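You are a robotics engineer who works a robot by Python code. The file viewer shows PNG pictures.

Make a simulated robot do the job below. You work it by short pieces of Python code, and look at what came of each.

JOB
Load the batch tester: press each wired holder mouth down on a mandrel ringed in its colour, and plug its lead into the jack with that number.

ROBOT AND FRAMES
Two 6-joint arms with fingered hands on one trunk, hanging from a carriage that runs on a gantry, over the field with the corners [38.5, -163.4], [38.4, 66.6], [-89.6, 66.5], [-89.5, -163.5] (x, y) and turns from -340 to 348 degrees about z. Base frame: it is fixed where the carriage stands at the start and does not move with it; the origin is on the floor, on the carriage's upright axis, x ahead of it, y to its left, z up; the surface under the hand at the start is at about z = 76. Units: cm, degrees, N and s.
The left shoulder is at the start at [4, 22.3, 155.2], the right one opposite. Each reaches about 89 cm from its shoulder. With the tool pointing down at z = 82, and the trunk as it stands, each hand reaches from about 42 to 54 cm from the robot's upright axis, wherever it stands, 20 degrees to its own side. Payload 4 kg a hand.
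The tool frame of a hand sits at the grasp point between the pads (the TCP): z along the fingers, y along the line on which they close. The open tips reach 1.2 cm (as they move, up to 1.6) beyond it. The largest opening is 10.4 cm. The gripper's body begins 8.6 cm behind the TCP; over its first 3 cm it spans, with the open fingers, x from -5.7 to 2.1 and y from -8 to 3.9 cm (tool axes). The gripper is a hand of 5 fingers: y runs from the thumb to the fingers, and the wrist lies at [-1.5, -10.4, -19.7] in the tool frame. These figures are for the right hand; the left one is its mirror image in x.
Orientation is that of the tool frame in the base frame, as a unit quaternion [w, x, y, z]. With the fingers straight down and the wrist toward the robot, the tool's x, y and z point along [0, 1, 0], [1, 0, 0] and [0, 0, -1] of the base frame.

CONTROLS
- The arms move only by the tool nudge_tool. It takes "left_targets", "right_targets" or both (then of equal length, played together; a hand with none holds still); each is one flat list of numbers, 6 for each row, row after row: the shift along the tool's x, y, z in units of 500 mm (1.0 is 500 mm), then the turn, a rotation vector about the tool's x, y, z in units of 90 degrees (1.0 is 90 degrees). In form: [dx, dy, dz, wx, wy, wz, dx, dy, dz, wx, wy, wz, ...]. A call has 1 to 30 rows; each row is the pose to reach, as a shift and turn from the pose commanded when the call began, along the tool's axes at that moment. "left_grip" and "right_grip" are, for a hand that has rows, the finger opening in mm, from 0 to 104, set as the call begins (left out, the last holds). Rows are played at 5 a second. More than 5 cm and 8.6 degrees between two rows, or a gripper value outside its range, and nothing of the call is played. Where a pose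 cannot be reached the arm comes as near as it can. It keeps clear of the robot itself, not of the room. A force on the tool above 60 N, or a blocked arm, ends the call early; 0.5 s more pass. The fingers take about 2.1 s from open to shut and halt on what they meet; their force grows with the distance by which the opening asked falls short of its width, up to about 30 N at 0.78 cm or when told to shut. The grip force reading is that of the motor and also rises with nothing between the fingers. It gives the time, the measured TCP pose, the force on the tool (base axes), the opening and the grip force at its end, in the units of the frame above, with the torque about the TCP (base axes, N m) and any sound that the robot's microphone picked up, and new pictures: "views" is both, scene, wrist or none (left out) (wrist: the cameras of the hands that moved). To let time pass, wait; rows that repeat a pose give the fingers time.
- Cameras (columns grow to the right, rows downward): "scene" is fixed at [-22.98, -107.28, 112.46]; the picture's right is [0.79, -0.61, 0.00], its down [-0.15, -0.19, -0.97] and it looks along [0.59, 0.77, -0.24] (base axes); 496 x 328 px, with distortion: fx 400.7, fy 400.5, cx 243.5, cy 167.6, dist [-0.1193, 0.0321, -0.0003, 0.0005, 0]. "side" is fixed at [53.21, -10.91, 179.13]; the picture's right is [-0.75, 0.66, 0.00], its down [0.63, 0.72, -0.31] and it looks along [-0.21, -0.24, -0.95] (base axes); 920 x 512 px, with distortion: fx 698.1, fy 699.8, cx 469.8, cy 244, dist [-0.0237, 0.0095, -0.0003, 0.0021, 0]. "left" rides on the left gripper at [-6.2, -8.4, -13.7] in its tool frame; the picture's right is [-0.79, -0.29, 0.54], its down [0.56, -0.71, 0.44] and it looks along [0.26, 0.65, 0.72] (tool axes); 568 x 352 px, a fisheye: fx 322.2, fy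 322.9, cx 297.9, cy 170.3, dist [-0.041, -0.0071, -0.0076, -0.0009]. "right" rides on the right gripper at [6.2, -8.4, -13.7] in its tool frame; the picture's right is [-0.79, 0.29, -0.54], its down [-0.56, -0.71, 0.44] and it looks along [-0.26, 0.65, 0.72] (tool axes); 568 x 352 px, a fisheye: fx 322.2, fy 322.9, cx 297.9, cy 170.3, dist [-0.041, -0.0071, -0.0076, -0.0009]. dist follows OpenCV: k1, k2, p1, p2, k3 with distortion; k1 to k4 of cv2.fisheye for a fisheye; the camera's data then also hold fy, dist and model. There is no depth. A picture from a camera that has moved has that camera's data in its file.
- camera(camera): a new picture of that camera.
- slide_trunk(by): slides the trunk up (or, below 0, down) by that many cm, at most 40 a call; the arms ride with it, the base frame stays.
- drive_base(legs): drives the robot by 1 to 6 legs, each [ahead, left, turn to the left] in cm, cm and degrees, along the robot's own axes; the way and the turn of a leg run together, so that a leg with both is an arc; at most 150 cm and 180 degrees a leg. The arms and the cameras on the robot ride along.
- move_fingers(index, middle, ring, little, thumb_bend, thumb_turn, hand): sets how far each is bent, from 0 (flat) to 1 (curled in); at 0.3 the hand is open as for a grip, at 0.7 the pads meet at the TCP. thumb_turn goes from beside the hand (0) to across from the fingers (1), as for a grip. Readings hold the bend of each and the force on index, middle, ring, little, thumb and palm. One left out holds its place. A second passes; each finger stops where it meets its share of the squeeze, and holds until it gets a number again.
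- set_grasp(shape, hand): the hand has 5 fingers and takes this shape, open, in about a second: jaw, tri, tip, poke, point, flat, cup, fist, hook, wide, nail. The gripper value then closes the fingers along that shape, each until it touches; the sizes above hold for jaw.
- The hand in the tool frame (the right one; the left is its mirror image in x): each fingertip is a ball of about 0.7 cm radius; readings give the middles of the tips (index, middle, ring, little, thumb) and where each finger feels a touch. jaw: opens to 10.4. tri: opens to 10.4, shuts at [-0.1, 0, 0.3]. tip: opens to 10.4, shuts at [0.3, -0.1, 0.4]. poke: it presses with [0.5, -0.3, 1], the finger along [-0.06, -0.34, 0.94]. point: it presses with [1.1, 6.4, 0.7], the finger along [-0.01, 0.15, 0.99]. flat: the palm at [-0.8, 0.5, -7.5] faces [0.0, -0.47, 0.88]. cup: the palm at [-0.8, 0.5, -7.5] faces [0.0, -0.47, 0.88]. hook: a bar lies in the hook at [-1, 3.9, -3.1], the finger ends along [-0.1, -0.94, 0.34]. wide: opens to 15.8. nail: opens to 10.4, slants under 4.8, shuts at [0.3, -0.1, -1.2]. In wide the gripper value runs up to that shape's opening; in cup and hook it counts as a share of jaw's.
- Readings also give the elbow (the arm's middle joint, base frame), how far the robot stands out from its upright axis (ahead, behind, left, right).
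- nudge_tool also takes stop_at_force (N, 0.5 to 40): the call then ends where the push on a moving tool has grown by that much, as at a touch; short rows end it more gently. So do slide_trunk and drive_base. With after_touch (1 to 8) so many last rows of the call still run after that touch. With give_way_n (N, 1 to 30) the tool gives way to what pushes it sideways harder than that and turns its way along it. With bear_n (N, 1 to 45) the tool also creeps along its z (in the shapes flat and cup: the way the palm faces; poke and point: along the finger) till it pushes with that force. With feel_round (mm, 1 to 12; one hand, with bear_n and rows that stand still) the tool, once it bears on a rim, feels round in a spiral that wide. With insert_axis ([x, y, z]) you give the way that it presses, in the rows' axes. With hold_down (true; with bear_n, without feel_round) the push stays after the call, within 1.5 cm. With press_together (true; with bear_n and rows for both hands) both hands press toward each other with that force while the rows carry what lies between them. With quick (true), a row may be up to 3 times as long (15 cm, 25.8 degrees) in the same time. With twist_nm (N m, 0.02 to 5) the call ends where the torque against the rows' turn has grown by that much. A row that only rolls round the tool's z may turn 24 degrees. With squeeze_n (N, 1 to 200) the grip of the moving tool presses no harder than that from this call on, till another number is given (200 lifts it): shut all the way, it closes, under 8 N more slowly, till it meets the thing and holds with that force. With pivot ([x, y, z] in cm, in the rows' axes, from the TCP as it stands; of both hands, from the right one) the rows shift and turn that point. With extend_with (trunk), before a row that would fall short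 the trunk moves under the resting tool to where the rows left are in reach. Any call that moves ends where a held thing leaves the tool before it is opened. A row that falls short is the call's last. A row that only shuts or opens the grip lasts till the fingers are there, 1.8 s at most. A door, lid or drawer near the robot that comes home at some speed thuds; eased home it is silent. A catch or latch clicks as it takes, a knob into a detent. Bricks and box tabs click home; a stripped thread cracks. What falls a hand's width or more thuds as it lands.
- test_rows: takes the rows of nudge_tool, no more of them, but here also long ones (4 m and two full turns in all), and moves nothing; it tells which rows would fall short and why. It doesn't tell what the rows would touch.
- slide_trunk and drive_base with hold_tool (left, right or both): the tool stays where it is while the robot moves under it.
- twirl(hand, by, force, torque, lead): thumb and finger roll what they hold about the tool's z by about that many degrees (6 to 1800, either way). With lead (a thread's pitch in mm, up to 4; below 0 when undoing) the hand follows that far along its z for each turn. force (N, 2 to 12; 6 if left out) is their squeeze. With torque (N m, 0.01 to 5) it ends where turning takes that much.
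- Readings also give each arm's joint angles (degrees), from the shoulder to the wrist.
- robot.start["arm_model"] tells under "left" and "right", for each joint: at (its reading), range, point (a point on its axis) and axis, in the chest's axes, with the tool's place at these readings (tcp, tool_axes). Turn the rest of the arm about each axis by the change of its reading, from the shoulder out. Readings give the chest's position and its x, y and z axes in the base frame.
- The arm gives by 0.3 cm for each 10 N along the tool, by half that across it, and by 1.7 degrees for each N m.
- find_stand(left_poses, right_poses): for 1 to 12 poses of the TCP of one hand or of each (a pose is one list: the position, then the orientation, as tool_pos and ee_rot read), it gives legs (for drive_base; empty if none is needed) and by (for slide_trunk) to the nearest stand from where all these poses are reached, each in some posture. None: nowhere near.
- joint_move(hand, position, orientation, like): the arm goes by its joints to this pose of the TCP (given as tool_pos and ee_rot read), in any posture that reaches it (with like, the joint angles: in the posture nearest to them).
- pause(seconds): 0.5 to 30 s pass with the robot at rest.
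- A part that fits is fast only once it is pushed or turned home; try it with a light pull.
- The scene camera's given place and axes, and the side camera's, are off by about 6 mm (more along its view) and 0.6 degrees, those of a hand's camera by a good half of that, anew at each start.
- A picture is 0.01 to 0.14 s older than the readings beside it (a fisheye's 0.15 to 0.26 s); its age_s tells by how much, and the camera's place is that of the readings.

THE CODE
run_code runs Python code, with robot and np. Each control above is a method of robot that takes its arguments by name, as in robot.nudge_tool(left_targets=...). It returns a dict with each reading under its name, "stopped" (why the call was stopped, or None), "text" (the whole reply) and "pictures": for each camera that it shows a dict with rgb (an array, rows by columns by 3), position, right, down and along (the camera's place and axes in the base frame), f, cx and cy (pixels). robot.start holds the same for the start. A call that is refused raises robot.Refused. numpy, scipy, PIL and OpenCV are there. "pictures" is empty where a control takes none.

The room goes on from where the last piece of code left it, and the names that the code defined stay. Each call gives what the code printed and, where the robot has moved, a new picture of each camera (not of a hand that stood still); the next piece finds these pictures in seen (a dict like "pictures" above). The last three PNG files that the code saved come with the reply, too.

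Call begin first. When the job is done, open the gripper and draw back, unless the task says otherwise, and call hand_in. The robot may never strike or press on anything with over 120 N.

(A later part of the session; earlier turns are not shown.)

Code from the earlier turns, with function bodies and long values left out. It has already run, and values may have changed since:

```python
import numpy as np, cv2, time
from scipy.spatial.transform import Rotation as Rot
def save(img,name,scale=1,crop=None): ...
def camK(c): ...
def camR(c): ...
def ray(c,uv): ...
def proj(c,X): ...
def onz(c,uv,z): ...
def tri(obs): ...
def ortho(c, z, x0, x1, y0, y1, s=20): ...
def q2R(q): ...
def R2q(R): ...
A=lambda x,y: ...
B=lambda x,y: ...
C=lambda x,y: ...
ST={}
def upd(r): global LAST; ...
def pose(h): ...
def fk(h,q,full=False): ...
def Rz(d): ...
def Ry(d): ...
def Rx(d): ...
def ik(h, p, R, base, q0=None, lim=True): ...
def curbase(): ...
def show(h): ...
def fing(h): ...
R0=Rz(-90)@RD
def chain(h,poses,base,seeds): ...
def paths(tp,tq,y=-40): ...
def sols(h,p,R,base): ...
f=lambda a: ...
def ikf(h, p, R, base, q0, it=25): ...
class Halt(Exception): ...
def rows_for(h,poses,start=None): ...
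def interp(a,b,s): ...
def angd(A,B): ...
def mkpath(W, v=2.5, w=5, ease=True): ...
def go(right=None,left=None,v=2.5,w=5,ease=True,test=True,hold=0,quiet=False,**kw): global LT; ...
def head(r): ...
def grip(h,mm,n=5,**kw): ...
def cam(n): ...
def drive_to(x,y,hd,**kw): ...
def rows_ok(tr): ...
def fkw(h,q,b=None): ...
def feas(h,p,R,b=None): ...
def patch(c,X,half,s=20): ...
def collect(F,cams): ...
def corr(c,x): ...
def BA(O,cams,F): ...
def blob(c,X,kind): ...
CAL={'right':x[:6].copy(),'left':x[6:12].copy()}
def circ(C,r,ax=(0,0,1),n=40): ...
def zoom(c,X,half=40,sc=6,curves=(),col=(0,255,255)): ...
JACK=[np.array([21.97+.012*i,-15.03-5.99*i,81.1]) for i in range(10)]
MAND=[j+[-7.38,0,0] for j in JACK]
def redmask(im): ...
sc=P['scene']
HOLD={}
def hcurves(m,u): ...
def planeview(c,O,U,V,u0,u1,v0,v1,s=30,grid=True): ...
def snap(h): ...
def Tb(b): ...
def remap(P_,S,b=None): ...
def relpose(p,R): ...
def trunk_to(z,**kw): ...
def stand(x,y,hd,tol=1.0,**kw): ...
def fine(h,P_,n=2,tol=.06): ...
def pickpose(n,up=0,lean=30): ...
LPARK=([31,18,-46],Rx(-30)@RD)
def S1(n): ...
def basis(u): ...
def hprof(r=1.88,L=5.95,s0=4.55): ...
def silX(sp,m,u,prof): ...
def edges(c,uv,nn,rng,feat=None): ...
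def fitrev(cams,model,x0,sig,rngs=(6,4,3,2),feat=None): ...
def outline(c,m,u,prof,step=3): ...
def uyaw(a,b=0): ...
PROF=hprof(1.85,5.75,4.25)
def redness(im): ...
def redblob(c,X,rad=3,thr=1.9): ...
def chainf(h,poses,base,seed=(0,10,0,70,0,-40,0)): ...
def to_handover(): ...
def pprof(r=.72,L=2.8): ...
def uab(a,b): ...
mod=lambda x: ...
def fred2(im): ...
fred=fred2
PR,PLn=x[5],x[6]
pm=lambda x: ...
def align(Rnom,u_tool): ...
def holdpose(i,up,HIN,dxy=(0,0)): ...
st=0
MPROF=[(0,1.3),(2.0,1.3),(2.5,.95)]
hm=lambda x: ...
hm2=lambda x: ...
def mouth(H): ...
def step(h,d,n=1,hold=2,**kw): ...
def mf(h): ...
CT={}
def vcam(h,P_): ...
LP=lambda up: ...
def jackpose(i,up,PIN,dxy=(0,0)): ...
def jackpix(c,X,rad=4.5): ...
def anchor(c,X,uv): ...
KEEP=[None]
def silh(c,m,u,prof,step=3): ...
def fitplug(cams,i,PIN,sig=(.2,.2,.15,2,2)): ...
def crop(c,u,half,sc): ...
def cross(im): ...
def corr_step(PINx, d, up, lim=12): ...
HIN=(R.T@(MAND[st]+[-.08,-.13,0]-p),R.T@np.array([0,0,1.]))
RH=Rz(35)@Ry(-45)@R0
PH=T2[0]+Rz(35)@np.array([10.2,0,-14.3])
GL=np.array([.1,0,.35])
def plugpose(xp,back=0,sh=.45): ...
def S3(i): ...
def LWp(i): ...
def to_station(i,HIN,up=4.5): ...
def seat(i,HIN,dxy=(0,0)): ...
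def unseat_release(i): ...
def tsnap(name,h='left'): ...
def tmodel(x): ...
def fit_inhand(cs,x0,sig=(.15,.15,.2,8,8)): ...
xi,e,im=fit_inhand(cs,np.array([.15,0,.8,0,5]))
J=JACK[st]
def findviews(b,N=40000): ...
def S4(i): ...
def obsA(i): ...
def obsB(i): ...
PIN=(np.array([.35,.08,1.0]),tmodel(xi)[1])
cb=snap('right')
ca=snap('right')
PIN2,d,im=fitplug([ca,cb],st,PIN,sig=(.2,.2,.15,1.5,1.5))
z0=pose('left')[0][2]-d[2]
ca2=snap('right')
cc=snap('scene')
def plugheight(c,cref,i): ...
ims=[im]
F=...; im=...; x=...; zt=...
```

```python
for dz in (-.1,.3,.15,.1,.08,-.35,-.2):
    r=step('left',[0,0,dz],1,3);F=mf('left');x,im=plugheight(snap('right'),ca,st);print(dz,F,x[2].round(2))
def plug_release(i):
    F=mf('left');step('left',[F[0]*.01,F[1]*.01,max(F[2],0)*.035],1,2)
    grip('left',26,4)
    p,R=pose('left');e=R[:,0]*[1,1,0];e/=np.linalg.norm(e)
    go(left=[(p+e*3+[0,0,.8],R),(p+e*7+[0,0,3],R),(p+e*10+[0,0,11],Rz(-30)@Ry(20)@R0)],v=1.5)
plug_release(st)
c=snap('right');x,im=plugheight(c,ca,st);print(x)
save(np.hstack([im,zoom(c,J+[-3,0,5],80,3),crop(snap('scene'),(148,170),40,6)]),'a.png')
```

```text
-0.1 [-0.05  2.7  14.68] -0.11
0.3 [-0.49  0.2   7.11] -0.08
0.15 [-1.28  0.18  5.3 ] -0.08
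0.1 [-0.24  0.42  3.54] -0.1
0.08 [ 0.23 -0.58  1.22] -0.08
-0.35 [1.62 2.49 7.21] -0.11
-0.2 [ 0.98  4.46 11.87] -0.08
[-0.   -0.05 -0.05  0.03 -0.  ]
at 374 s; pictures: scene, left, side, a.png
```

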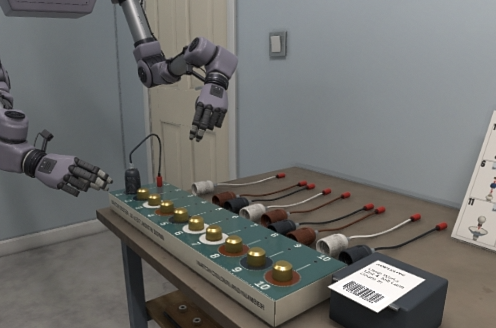

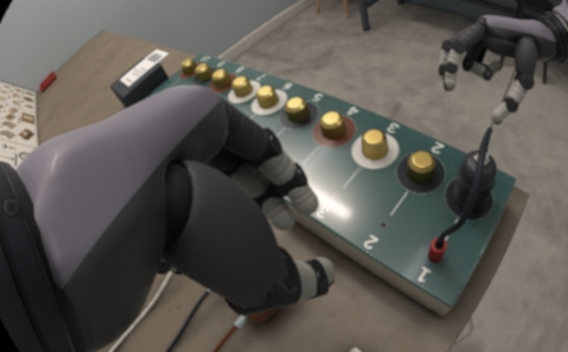

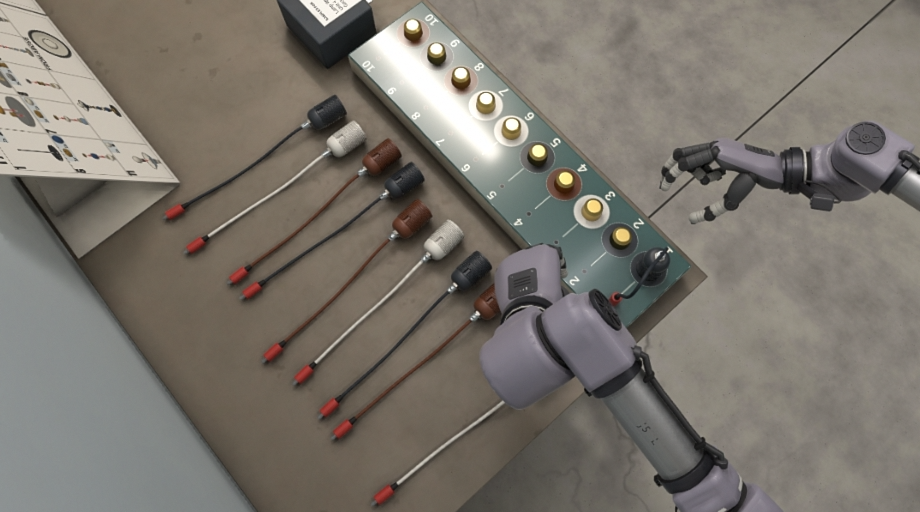

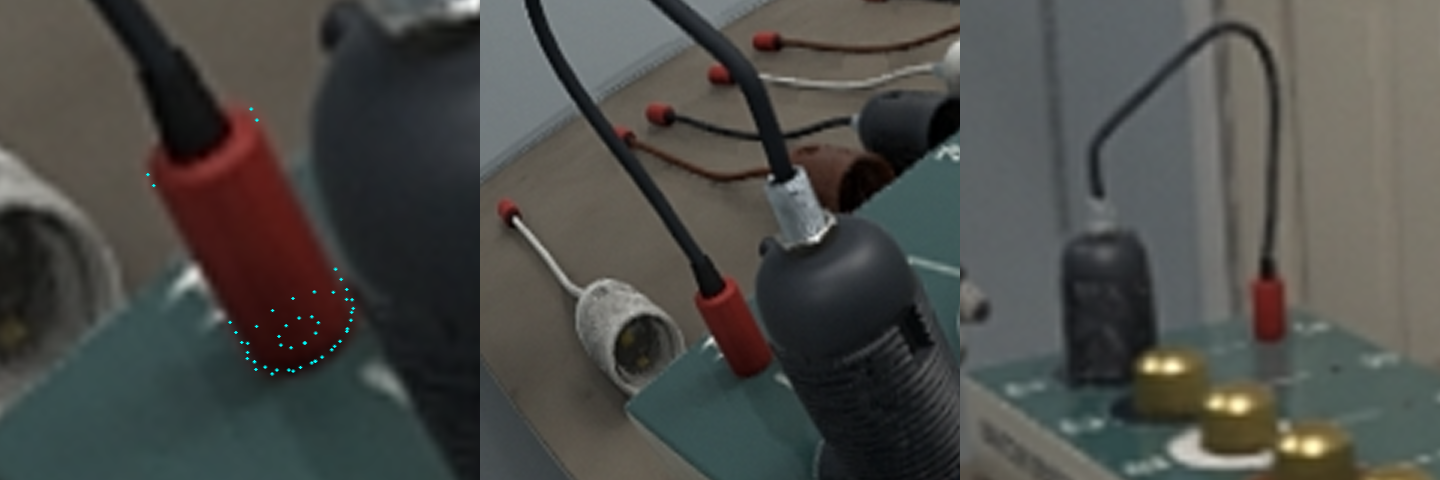

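```python
def prep(n):
    S=S1(n)
    p,R=pose('right')
    if p[2]<95: go(right=(np.array([min(p[0],3),p[1],97.]),Rz(15)@Ry(-45)@R0),v=3,w=6)
    trunk_to(151)
    go(right=remap(pickpose(n,18),S),left=relpose(*LPARK),v=3.5,w=6.5)
    grip('right',43,1)
    stand(*S[:3]);trunk_to(S[3])
    go(right=pickpose(n,6),hold=2)
    return measure_holder(n)
def measure_holder(n):
    c=snap('right');s_=snap('side');m,u=HOLD[n];x0=np.r_[m[:2],np.degrees(np.arctan2(u[1],u[0]))]
    md=lambda x:(np.r_[x[:2],77.97],uyaw(x[2]),PROF)
    x,e=fitrev([c],md,x0,[.25,.25,2],rngs=(8,5,3,2));print(n,'shift',x-x0,round(e,2))
    im=np.hstack([zoom(c,m+3*u,75,3,[outline(c,*md(x0))],(255,255,0)),zoom(c,m+3*u,75,3,[outline(c,*md(x))])])
    return md(x)[:2],im
n='D';st=1
H,im=prep(n);save(im,'a.png')
y=HOLD[n][0][1]
T1=(np.array([45,y,121.]),Ry(-5)@R0);T2=(np.array([27,y,114.]),RH);S2=np.array((28,y+56,-90,162));b1=np.array(curbase());b1[3]=162
for sb in (0,.2,.4,.5,.7,1):
    b=b1+(np.array(S2)-b1)*sb;row=[];q=np.array([5,10,0,108,-19,-90,59.])
    for sa in (0,.2,.35,.6,.8,1):
        a=chainf('right',[interp(T1,T2,sa)],b,q)
        row.append('   -   ' if a is None else '%3d/%3d'%(a[0],a[4][0][5]))
    print(round(sb,1),row)
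```

```text
D shift [-0.02 -0.02  0.09] 0.23
0 [' 21/-89', ' 27/-79', ' 25/-63', ' 16/-26', '   -   ', '-29/ 19']
0.2 ['  4/-82', ' 14/-79', ' 25/-72', ' 31/-51', ' 21/-31', ' 14/-24']
0.4 [' -9/-74', ' -1/-74', '  7/-73', ' 24/-65', ' 37/-55', ' 40/-50']
0.5 ['-15/-70', ' -7/-71', '  0/-72', ' 16/-69', ' 28/-62', ' 38/-59']
0.7 ['-25/-62', '-19/-65', '-12/-69', '  1/-72', ' 13/-72', ' 22/-71']
1 ['-37/-53', '-32/-56', '-27/-62', '-14/-70', ' -4/-74', '  3/-77']
at 391 s; pictures: scene, right, left, side, a.png
```

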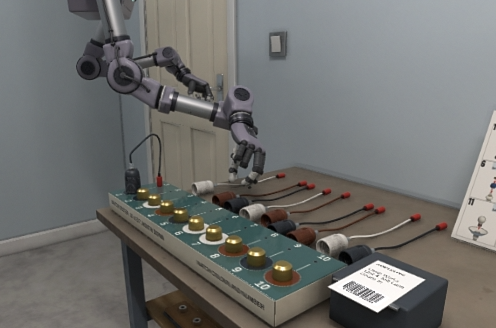

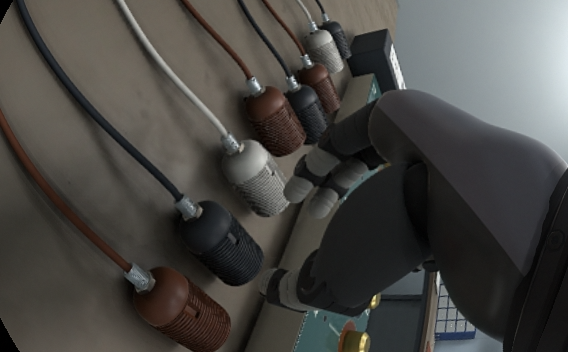

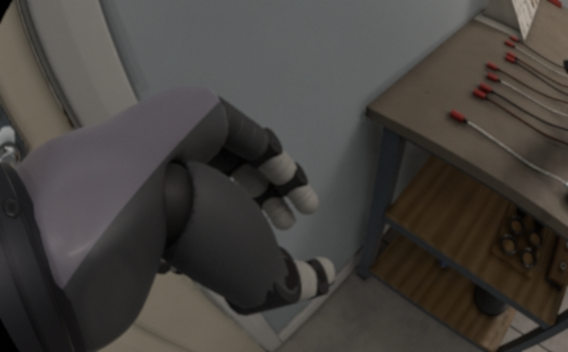

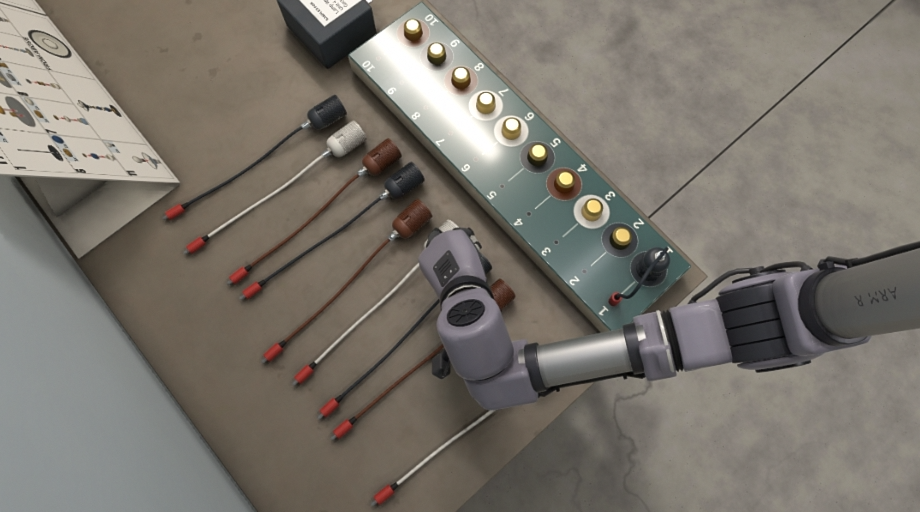

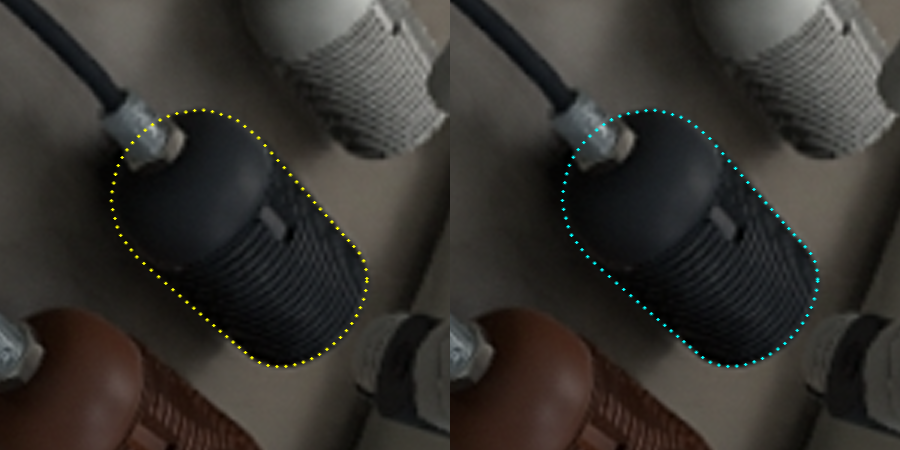

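```python
def pick(n,H):
    global HIN
    HOLD[n]=H;m,u=H;p0=pose('right')[0]
    P_=pickpose(n,-.05)
    r=go(right=[pickpose(n,3),P_],v=.9,ease=False,stop_at_force=6,hold=1)
    p,R=pose('right');print('at',p-P_[0],ST['right_force'],ST['right_finger forces'])
    if p[2]-P_[0][2]>.5: raise Halt('stopped high')
    if r['stopped']: HIN=(R.T@(m-p),R.T@u)
    else: HIN=(R.T@(m-P_[0]),R.T@u)
    r=grip('right',0,6,squeeze_n=20);print('grip',ST['right_gripper_width'],ST['right_finger forces'],r.get('right_touch'))
    if not(2.4<ST['right_gripper_width']<3.6): raise Halt('odd grip')
    p,R=pose('right');yw=np.degrees(np.arctan2(u[1],u[0]));y=p[1]
    go(right=[(p+[0,0,5],R),(np.array([p[0]+5,y,92]),Rz(yw)@Ry(15)@R0),(np.array([45,y,102]),Ry(-5)@R0)],v=1.8,w=4)
RLH=Rz(-40)@Ry(20)@R0
def to_handover():
    global PH
    y=pose('right')[0][1]
    T2=(np.array([27,y,114.]),RH);S2=np.array((28.5,y+56,-90,162))
    trunk_to(162);b1=np.array(curbase());T1=pose('right')
    go(right=interp(T1,T2,.45),v=2,w=4)
    drive_to(*(b1+(S2-b1)*.42)[:3],hold_tool='right')
    go(right=T2,v=2,w=4)
    drive_to(*S2[:3],hold_tool='right')
    b=curbase()
    if abs(b[2]+90)>1.2 or np.hypot(b[0]-S2[0],b[1]-S2[1])>1: drive_to(*S2[:3],hold_tool='right')
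    PH=pose('right')[0]+Rz(35)@np.array([10.0,0,-14.0])
    grip('left',30,1)
    go(left=[(PH+[9,6,3],Rz(-20)@Ry(25)@R0),(PH+Rz(-40)@np.array([7,0,4]),RLH)],v=3,w=6);upd(robot.pause(seconds=4))
def redblobs(c,X,rad):
    u=proj(c,X);R=rad/np.linalg.norm(X-c['position'])*c['f']
    n_,lab,st_,ce=cv2.connectedComponentsWithStats((redness(cv2.GaussianBlur(c['rgb'],(0,0),.7))>2.0).astype(np.uint8))
    return [ce[i] for i in range(1,n_) if np.linalg.norm(ce[i]-u)<R and st_[i,4]>40]
def find_plug():
    cr,cl=snap('right'),snap('left');best=None
    for a in redblobs(cr,PH,6):
        for b in redblobs(cl,PH,6):
            X,e=tri([(cr,a),(cl,b)]);s=e[0]*10+np.linalg.norm(X-PH)
            if best is None or s<best[0]: best=(s,X,e)
    if best is None: raise Halt('plug not found')
    X=best[1];x,e=fitrev([cr,cl],pm,np.r_[X+[0,0,.3],0,0],[.3,.3,.3,8,8],feat=fred);print('plug',x,'miss',round(best[2][0],2),'off',x[:3]-PH,round(e,2))
    return x,np.hstack([zoom(c,X,40,5,[outline(c,*pm(x))]) for c in (cr,cl)])
pick(n,H);to_handover();xp,im=find_plug();save(im,'a.png');print(curbase())
```

```text
at [-0.04  0.3   0.05] [0.1, 0.5, -0.3] [0.2, 0.0, 0.1, 0.0, 0.2, 0.0]
grip 2.95 [8.8, 8.7, 0.0, 0.1, 17.1, 0.0] [[0.58, 1.92, 0.35], [-0.9, 1.81, 0.48], None, None, [-0.09, -1.77, 0.37]]
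plug [ 36.12 -27.74  99.79   1.28   0.02] miss 0.05 off [ 1.09 -1.22 -0.25] 0.21
(28.49, 24.16, -90.1, 161.76)
at 425 s; pictures: scene, right, left, side, a.png
```

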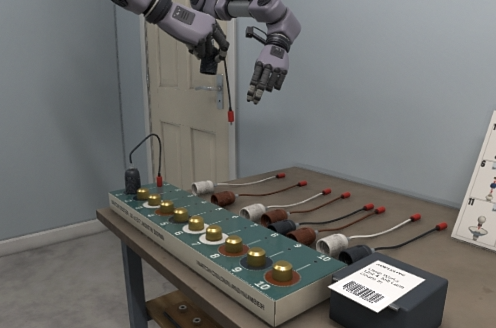

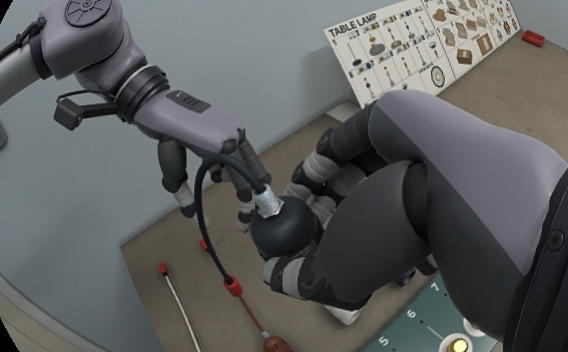

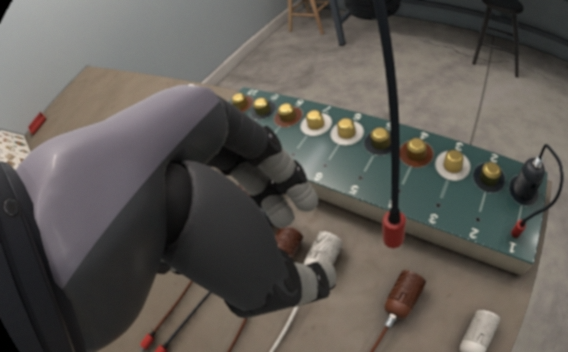

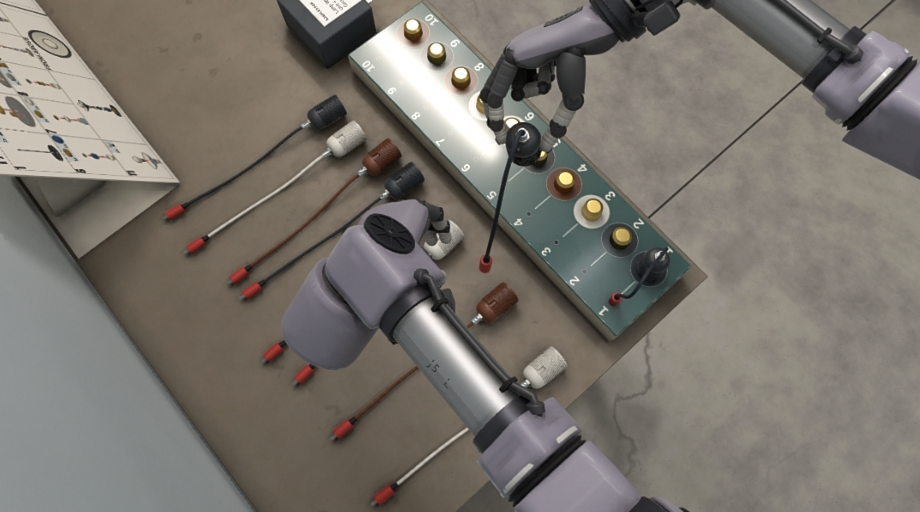

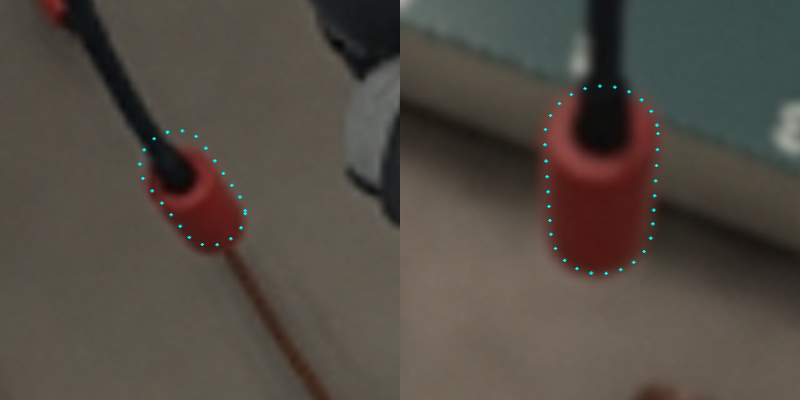

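```python
def plugpose(xp,back=0,sh=.45):
    u=uab(xp[3],xp[4]);Rr=Rot.align_vectors([u],[[0,0,1.]])[0].as_matrix()@RLH
    return (xp[:3]+sh*u-Rr@GL+back*(Rz(-40)@np.array([1,0,.3])),Rr)
def grab_plug(xp):
    go(left=plugpose(xp,2.8),v=1.5,hold=1);upd(robot.pause(seconds=1))
    cr,cl=snap('right'),snap('left')
    x1,e=fitrev([cr,cl],pm,xp,[.3,.3,.3,3,3],feat=fred);print('refit',x1-xp,round(e,2))
    if np.abs(x1-xp)[:3].max()>.6: raise Halt('plug moved')
    go(left=plugpose(x1),v=1,hold=2)
    c1=snap('left')
    r=grip('left',0,5,squeeze_n=15);r=upd(robot.pause(seconds=2));print('plug grip',ST['left_gripper_width'],ST['left_finger forces'],r.get('left_touch'))
    c2=snap('left');ff=ST['left_finger forces']
    im=np.hstack([cross(crop(c,(310,238),40,5)) for c in (c1,c2)])
    if not(ff[0]>2 and ff[1]>2 and ff[4]>5 and .4<ST['left_gripper_width']<1.1): save(im,'a.png');raise Halt('odd plug grip')
    return im
def LWp(i): return (np.array([31.5,JACK[i][1]-1,92.]),Rz(-28)@Ry(25)@R0)
def holder_inhand(i,HIN):
    cr,cl=snap('right'),snap('left');cc=snap('scene')
    p,R=pose('right');m,u=p+R@HIN[0],R@HIN[1]
    x0=np.r_[m+3*u,-np.degrees(np.arctan2(u[1],u[2])),np.degrees(np.arcsin(u[0]))]
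    hm=lambda x:(x[:3]-uab(x[3],x[4])*3,uab(x[3],x[4]),PROF)
    x,e=fitrev([cr,cl],hm,x0,[.15,.15,.1,2,2]);mm,uu,_=hm(x);print('holder fit',x-x0,'mouth',mm-m,round(e,2))
    z_=np.array([0,0,1.])
    im=np.hstack([zoom(c,m+1.5*u,hf,s,[outline(c,mm,uu,PROF),outline(c,MAND[i],z_,MPROF)]) for c,hf,s in ((cr,66,3),(cl,66,3),(cc,22,9))])
    return (R.T@(mm-p),R.T@uu),im
im1=grab_plug(xp);to_station(st,HIN,4.2);HIN2,im2=holder_inhand(st,HIN);print(HIN,HIN2)
save(im1,'a.png');save(im2,'b.png')
```

```text
refit [ 0.14  0.05 -0.01 -0.7  -0.23] 0.16
plug grip 0.81 [7.2, 6.6, 0.0, 0.0, 13.4, 0.0] [[-0.45, 0.5, 0.25], [0.69, 0.57, 0.51], None, None, [0.12, -0.68, 0.26]]
holder fit [ 0.38 -0.03 -0.24  1.4   0.4 ] mouth [ 0.36  0.04 -0.23] 0.25
(array([-2.92,  0.02,  2.  ]), array([ 0.86, -0.  , -0.5 ])) (array([-2.95,  0.1 ,  2.42]), array([ 0.86,  0.02, -0.51]))
at 440 s; pictures: scene, right, left, side, a.png, b.png
```

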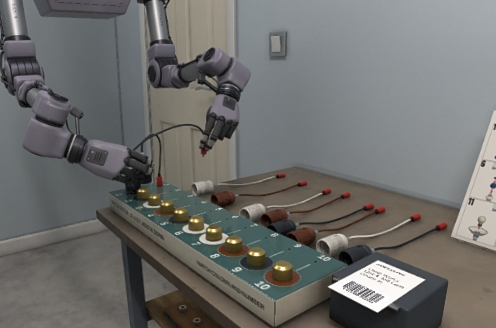

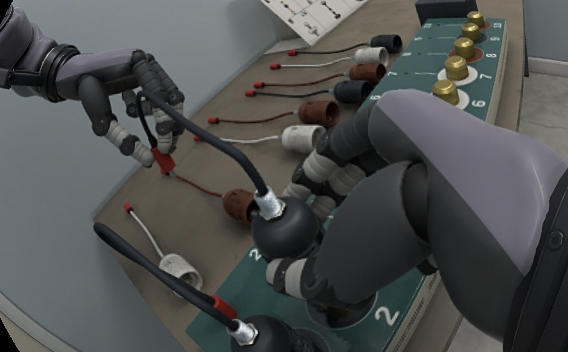

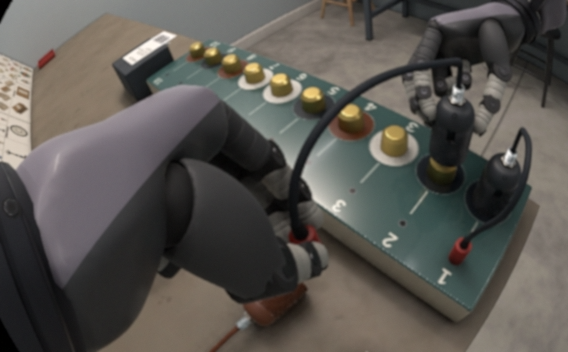

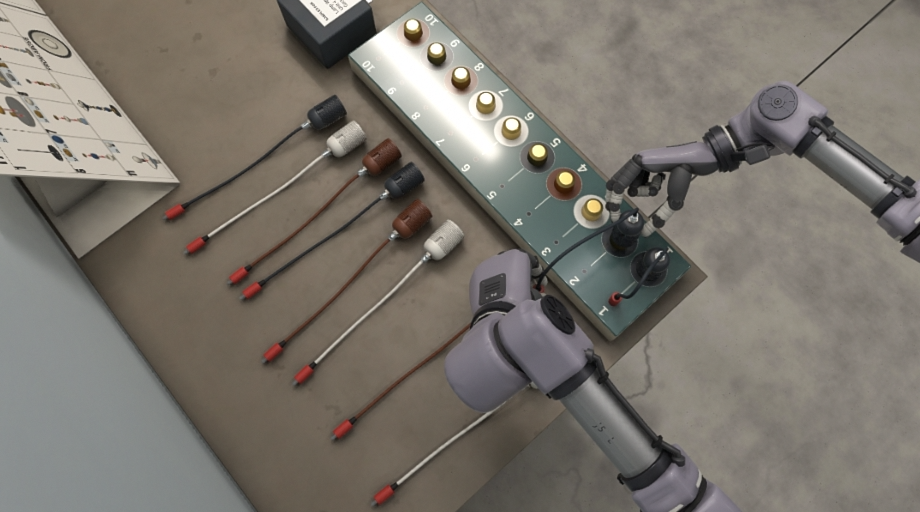

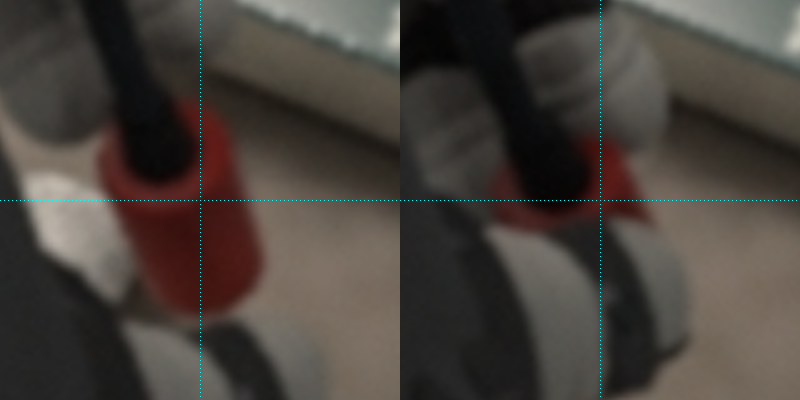

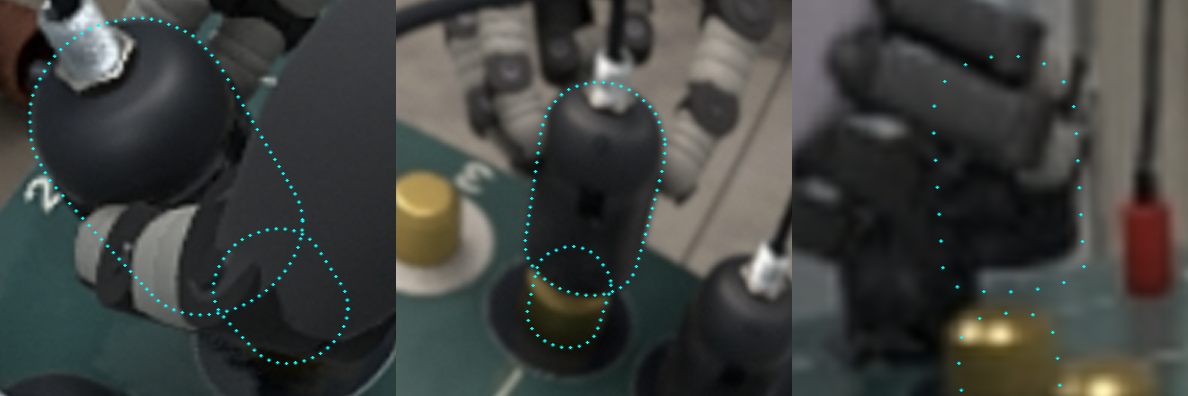

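```python
def seat(i,HIN,dxy=(-.03,-.08)):
    go(right=holdpose(i,2.9,HIN,dxy),v=.8,hold=1,test=False)
    F=np.zeros(3);log=[]
    for k in range(22):
        dz=.4 if F[2]<3 else .2
        lat=np.clip(F[:2]*.015,-.12,.12)*(np.hypot(*F[:2])>1)
        r=step('right',[lat[0],lat[1],-dz],1,3);F=mf('right');m=mouth(HIN)-MAND[i]
        log.append(np.r_[m,F])
        if r['stopped']: print(r['stopped']);break
        if F[2]>15 or np.hypot(*F[:2])>9 or (F[2]>7 and m[2]>1.2) or m[2]<-.8: break
    log=np.array(log);print('z',log[:,2]);print('Fz',log[:,5].round(1));print('Flat',np.hypot(log[:,3],log[:,4]).round(1),'end xy',log[-3:,:2].mean(0),'ff',ST['right_finger forces'])
    return F[2]>15 and abs(m[2])<.5
def unseat_release(i):
    F=mf('right');step('right',[F[0]*.015,F[1]*.015,F[2]*.033],2,2);print('unloaded',mf('right'))
    grip('right',48,4)
    p,R=pose('right');go(right=(p-Rz(20)[:,0]*7+[0,0,1.8],R),v=1.5,test=False)
def plug_inhand(i):
    J=JACK[i]
    go(left=(np.array([33,J[1]+3,91.]),Rz(-35)@Ry(25)@R0))
    stand(*S4(i)[:3],tol=.7)
    go(right=obsB(i),left=(np.array([28,J[1]-.5,87.5]),Rz(-80)@Ry(8)@R0),hold=2);cs=[tsnap('right')]
    go(left=(np.array([29,J[1]-.5,87.5]),Rz(0)@Ry(15)@R0),hold=2);cs.append(tsnap('right'))
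    xi,e,im=fit_inhand(cs,np.array([.35,.1,.9,0,8]),(.25,.25,.25,5,8));print('in hand',xi,round(e,2))
    return (xi[:3]*.5+np.array([.35,.1,.9])*.5,tmodel(xi)[1]),im
def hover_jack(i,PIN):
    global CA,CB
    go(left=[jackpose(i,3.5,PIN),jackpose(i,.7,PIN)],v=1.5,w=5,hold=2)
    CB=snap('right');go(right=obsA(i),hold=2);CA=snap('right')
    return fitplug([CA,CB],i,PIN,sig=(.25,.25,.2,1.5,1.5))
ok=seat(st,HIN2);print(ok)
if ok:
    unseat_release(st)
    PIN,im1=plug_inhand(st);PIN2,d,im2=hover_jack(st,PIN);print(PIN2)
    save(np.hstack([im1[4:388],im2]),'a.png')
```

```text
z [2.68 2.4  1.91 1.47 1.09 0.84 0.66 0.46 0.2  0.16 0.09]
Fz [-0.1 -0.4 -0.6 -0.   2.6  2.7  7.4  9.5  8.4 12.6 16.8]
Flat [0.2 0.2 0.2 0.2 1.1 2.1 0.8 0.6 0.2 2.  3.6] end xy [-0.06 -0.31] ff [12.4, 8.7, 0.0, 0.0, 21.0, 0.1]
True
unloaded [ 1.91 -2.14  1.21]
in hand [ 0.59 -0.18  0.97  3.45  8.05] 0.06
!! left off by 0.43 0.3 
anchor [ 0.02  0.06 -0.  ] anchor [ 0.07 -0.04  0.07] 
fit d [ 0.18 -0.06 -0.08 -0.43 -0.28] tilt [-0.44 -0.01] tip-jack [0.06 0.28 0.78] 0.03
(array([ 0.66, -0.08,  0.99]), array([-0.15,  0.06, -0.99]))
at 471 s; pictures: scene, right, left, side, a.png
```

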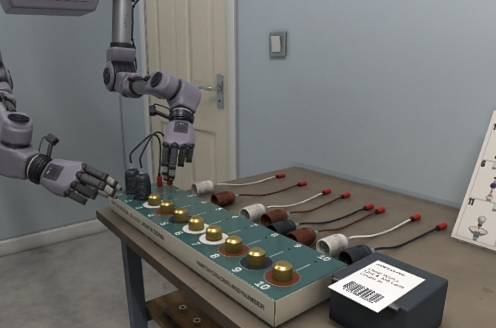

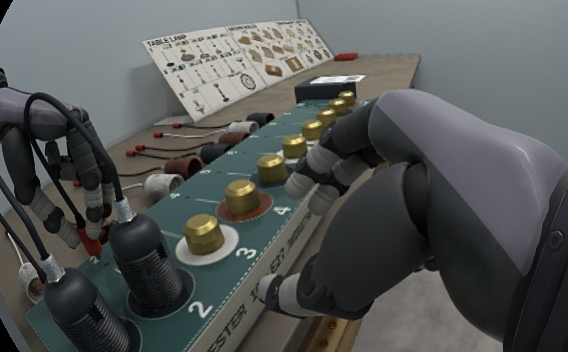

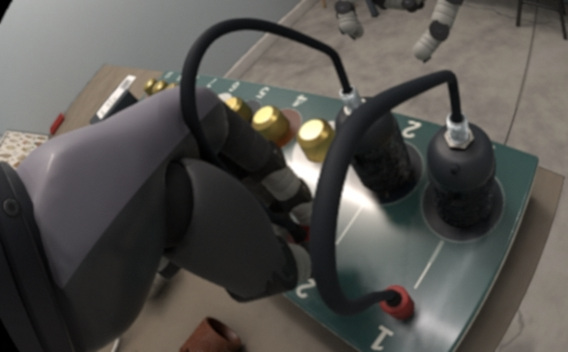

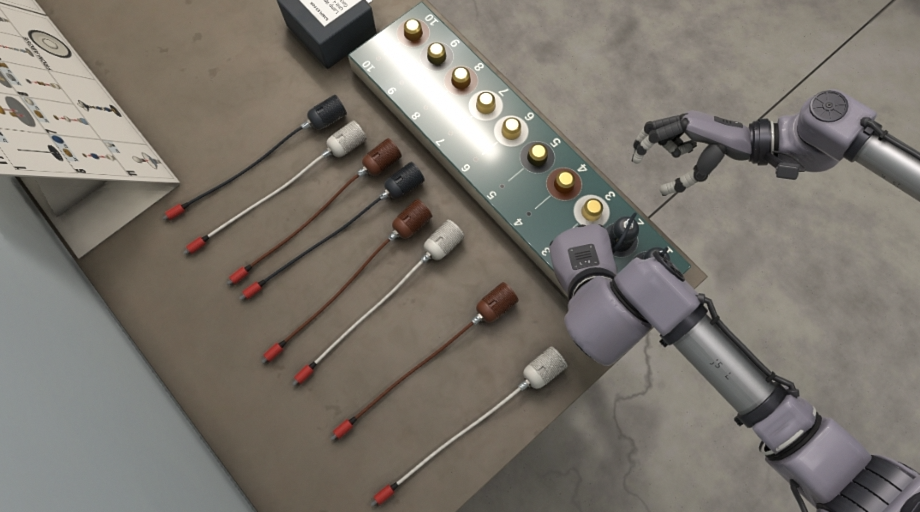

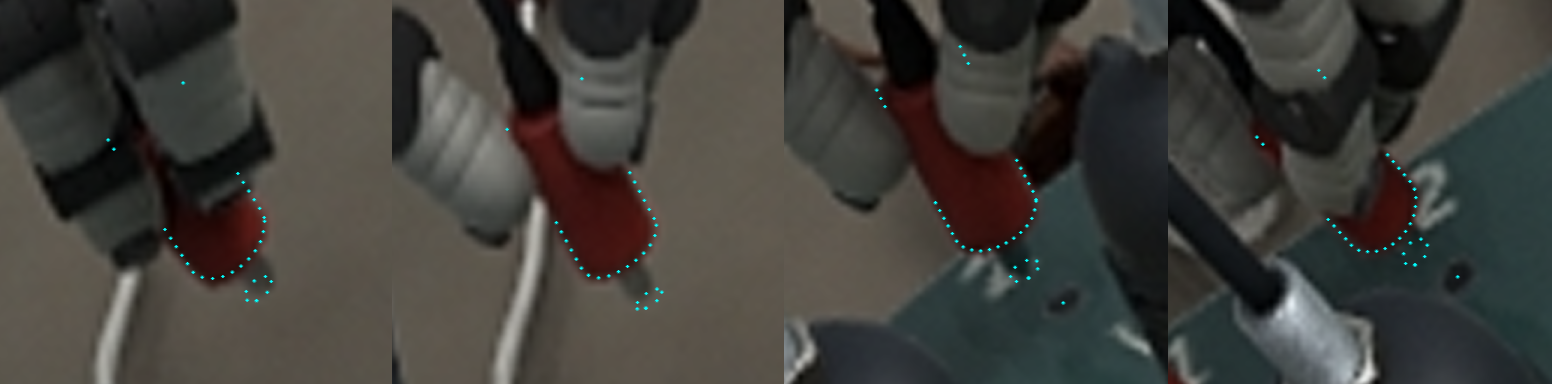

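```python
cl=snap('left');cc=snap('scene');p,R=pose('left');print(LAST.get('left_touch'))
cl['position']=p+R@CT['left'][0];cl['T']=(p,R)
def gm(tx,ty,s=.5,g=(.15,0,.35)):
    u=Rx(ty)@Ry(tx)@np.array([0,0,-1.]);cen=np.array(g)-s*u;return cen-u*PLn/2,u,pprof(PR,PLn)
ims=[]
for tx in (5,12,19): ims.append(zoom(cl,p+R@np.array([.2,0,.6]),28,7,[outline(cl,*gm(tx,0),2)]))
save(np.hstack(ims+[crop(cc,proj(cc,JACK[st]+[0,0,3.5]),14,14)]),'a.png')
```

```text
[[-0.32, 0.56, 0.25], [0.7, 0.65, 0.42], None, None, [0.05, -0.77, 0.27]]
at 474 s; pictures: a.png
```

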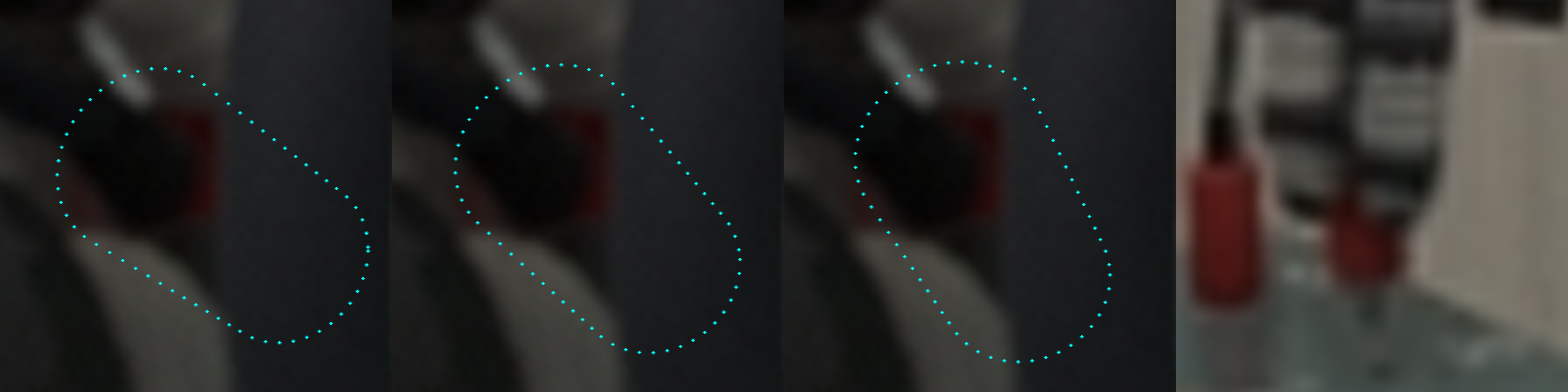

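```python
p,R=pose('left')
go(left=(p+[4,-1,2.5],Rz(-25)@Ry(20)@R0),hold=2)
cl=snap('left');cc=snap('scene');p,R=pose('left')
cl['position']=p+R@CT['left'][0];cl['T']=(p,R)
ims=[]
for tx in (5,12,19): ims.append(zoom(cl,p+R@np.array([.2,0,.6]),28,7,[outline(cl,*gm(tx,0),2)]))
save(np.hstack(ims+[crop(cc,proj(cc,p+[0,0,.6]),14,14)]),'a.png')
```

```text
at 477 s; pictures: scene, left, side, a.png
```

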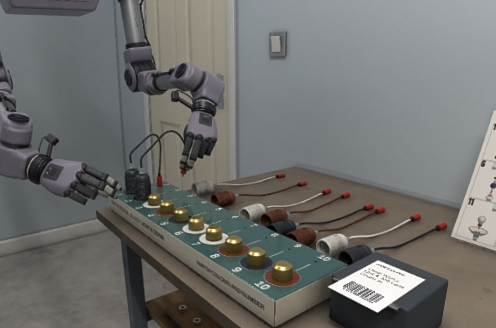

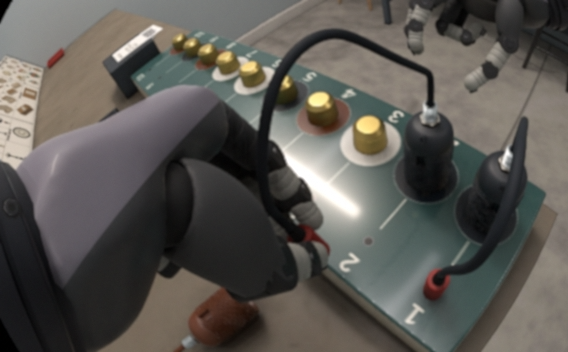

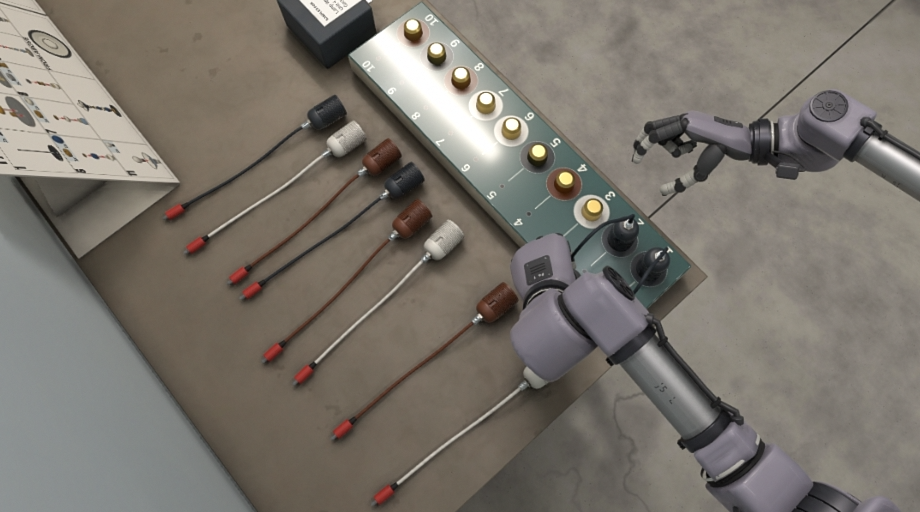

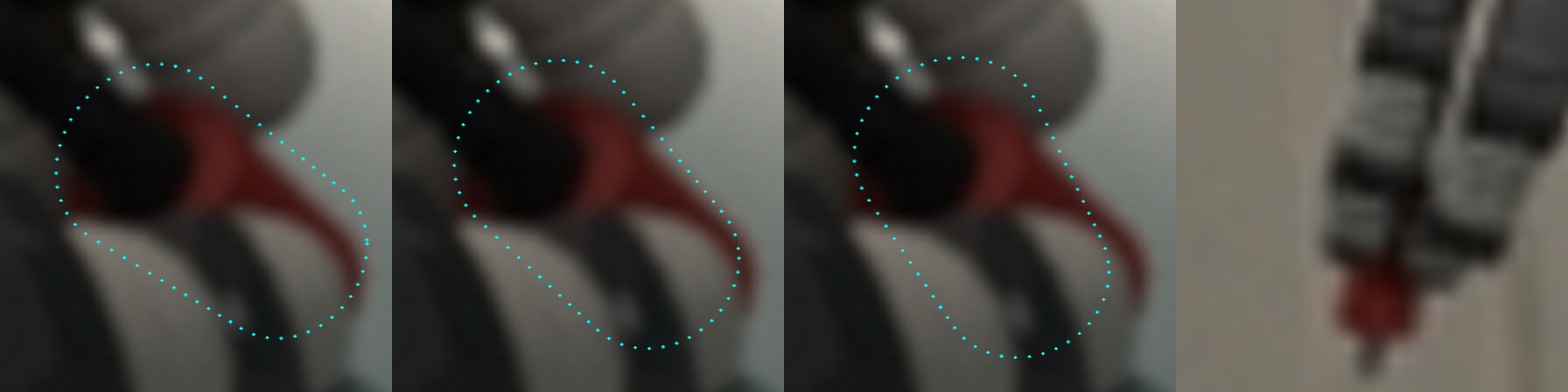

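```python
def push_plug(i,d):
    zt=.2;z0=pose('left')[0][2]-d[2]
    step('left',[-d[0],-d[1],zt-d[2]],2,1)
    F=np.zeros(3);log=[];ok=False
    for k in range(16):
        lat=np.clip(F[:2]*.012,-.06,.06)*(np.hypot(*F[:2])>.8)
        r=step('left',[lat[0],lat[1],-.15],1,3);zt-=.15;F=mf('left');h=np.nan
        if F[2]>4: x,im=plugheight(snap('right'),CA,i);h=x[2]
        log.append([zt,F[2],np.hypot(*F[:2]),h])
        if r['stopped']: print(r['stopped']);break
        if F[2]>13 and h<.06: ok=True;break
        if F[2]>16 or (F[2]>7 and h>.7) or np.hypot(*F[:2])>6: break
    log=np.array(log);print('zt',log[:,0]);print('Fz',log[:,1].round(1));print('Fl',log[:,2].round(1));print('h',log[:,3],ST['left_finger forces'])
    return ok
def finish_plug(i,PIN2,d):
    if np.hypot(*d[:2])>.35:
        step('left',[-d[0],-d[1],.6-d[2]],2,3)
        global CA,CB
        go(right=obsB(i),hold=2);CB=snap('right');go(right=obsA(i),hold=2);CA=snap('right')
        PIN2,d,im=fitplug([CA,CB],i,PIN2,sig=(.25,.25,.2,1.5,1.5))
    ok=push_plug(i,d);print('plug in',ok)
    if ok: plug_release(i)
    c=snap('right');x,im=plugheight(c,CA,i);print('final',x)
    save(np.hstack([im,zoom(c,JACK[i]+[-3,0,5],80,3),crop(snap('scene'),proj(SC,JACK[i]+[-3,0,6]),40,6)]),'b.png')
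    return ok
SC=corr(sc,CAL['scene'])
go(right=obsB(st))
PIN2,d,im2=hover_jack(st,PIN2);save(im2,'a.png')
finish_plug(st,PIN2,d)
```

```text
anchor [ 0.03  0.28 -0.11] anchor [-0.05 -0.   -0.06] 
fit d [-0.16  0.3  -0.03  0.39 -0.02] tilt [0.29 0.24] tip-jack [-0.29  0.19  0.91] 0.02
zt [ 0.05 -0.1  -0.25 -0.4  -0.55 -0.7  -0.85 -1.   -1.15 -1.3  -1.45 -1.6 ]
Fz [-0.   0.6  1.4  3.   4.1  5.9  7.7  9.  10.9  8.3  9.5 13.8]
Fl [0.4 1.3 1.5 0.8 0.9 1.  1.5 1.5 1.7 2.1 1.9 4.2]
h [  nan   nan   nan   nan  0.5   0.46  0.4   0.36  0.28  0.03 -0.07 -0.06] [8.3, 9.9, 0.0, 0.0, 17.4, 0.1]
plug in True
final [ 0.    0.09 -0.04  0.18 -0.01]
at 501 s; pictures: scene, left, side, a.png, b.png
```

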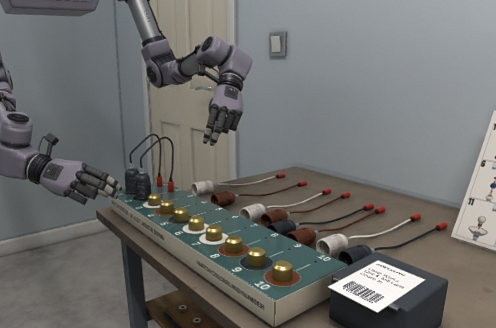

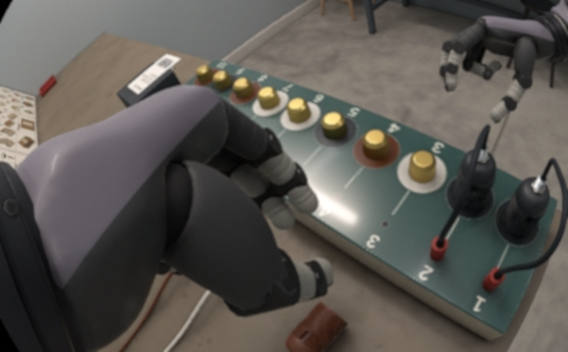

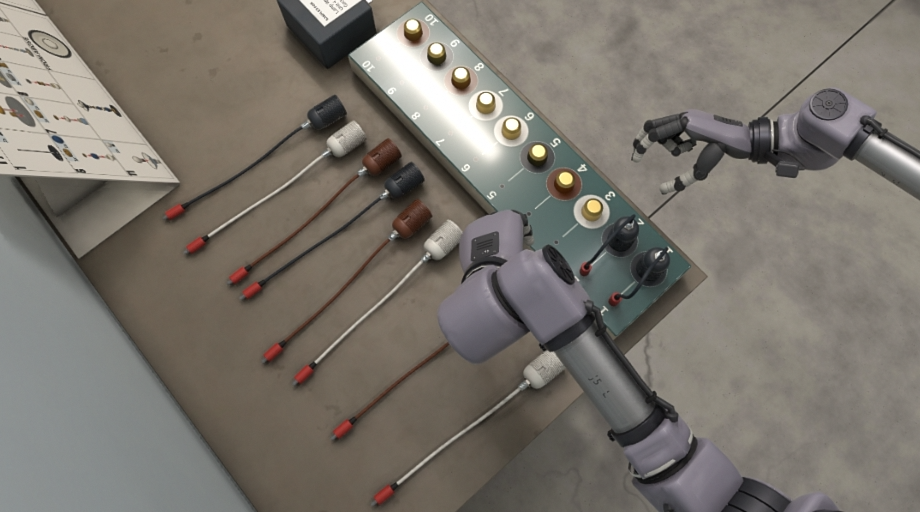

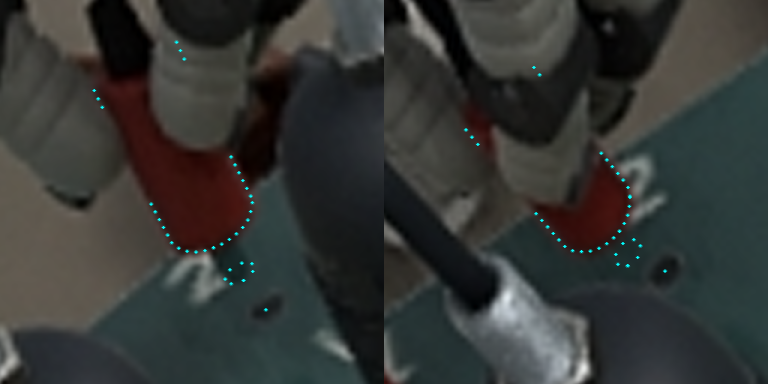

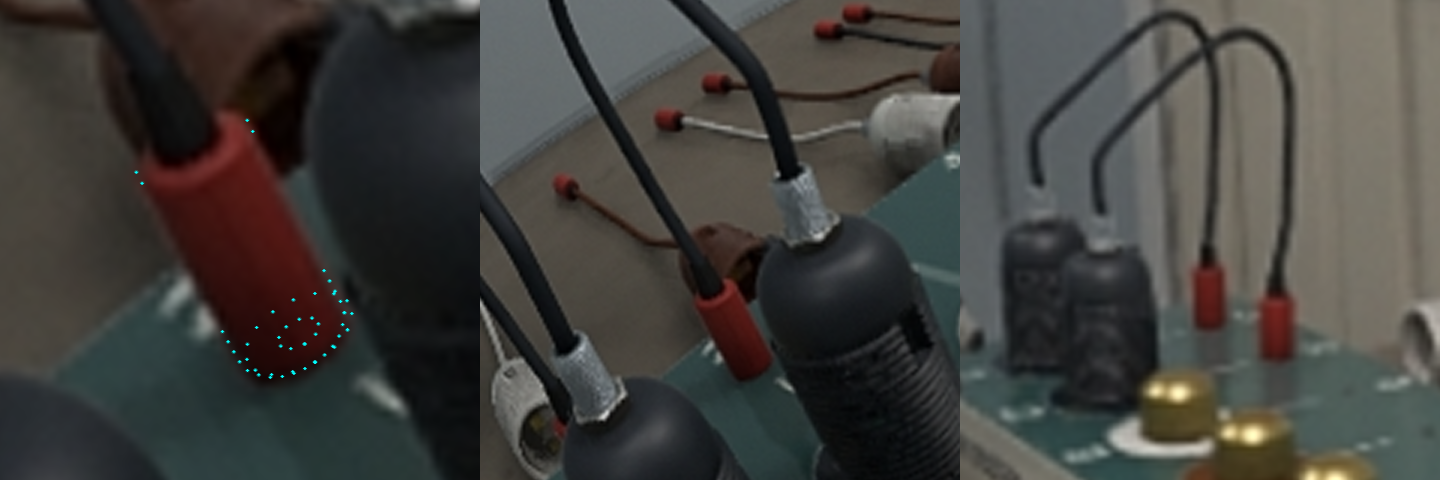

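```python
n='A';st=2
H,im=prep(n);save(im,'a.png')
```

```text
A shift [ 0.19 -0.13 -0.66] 0.26
at 517 s; pictures: scene, right, left, side, a.png
```

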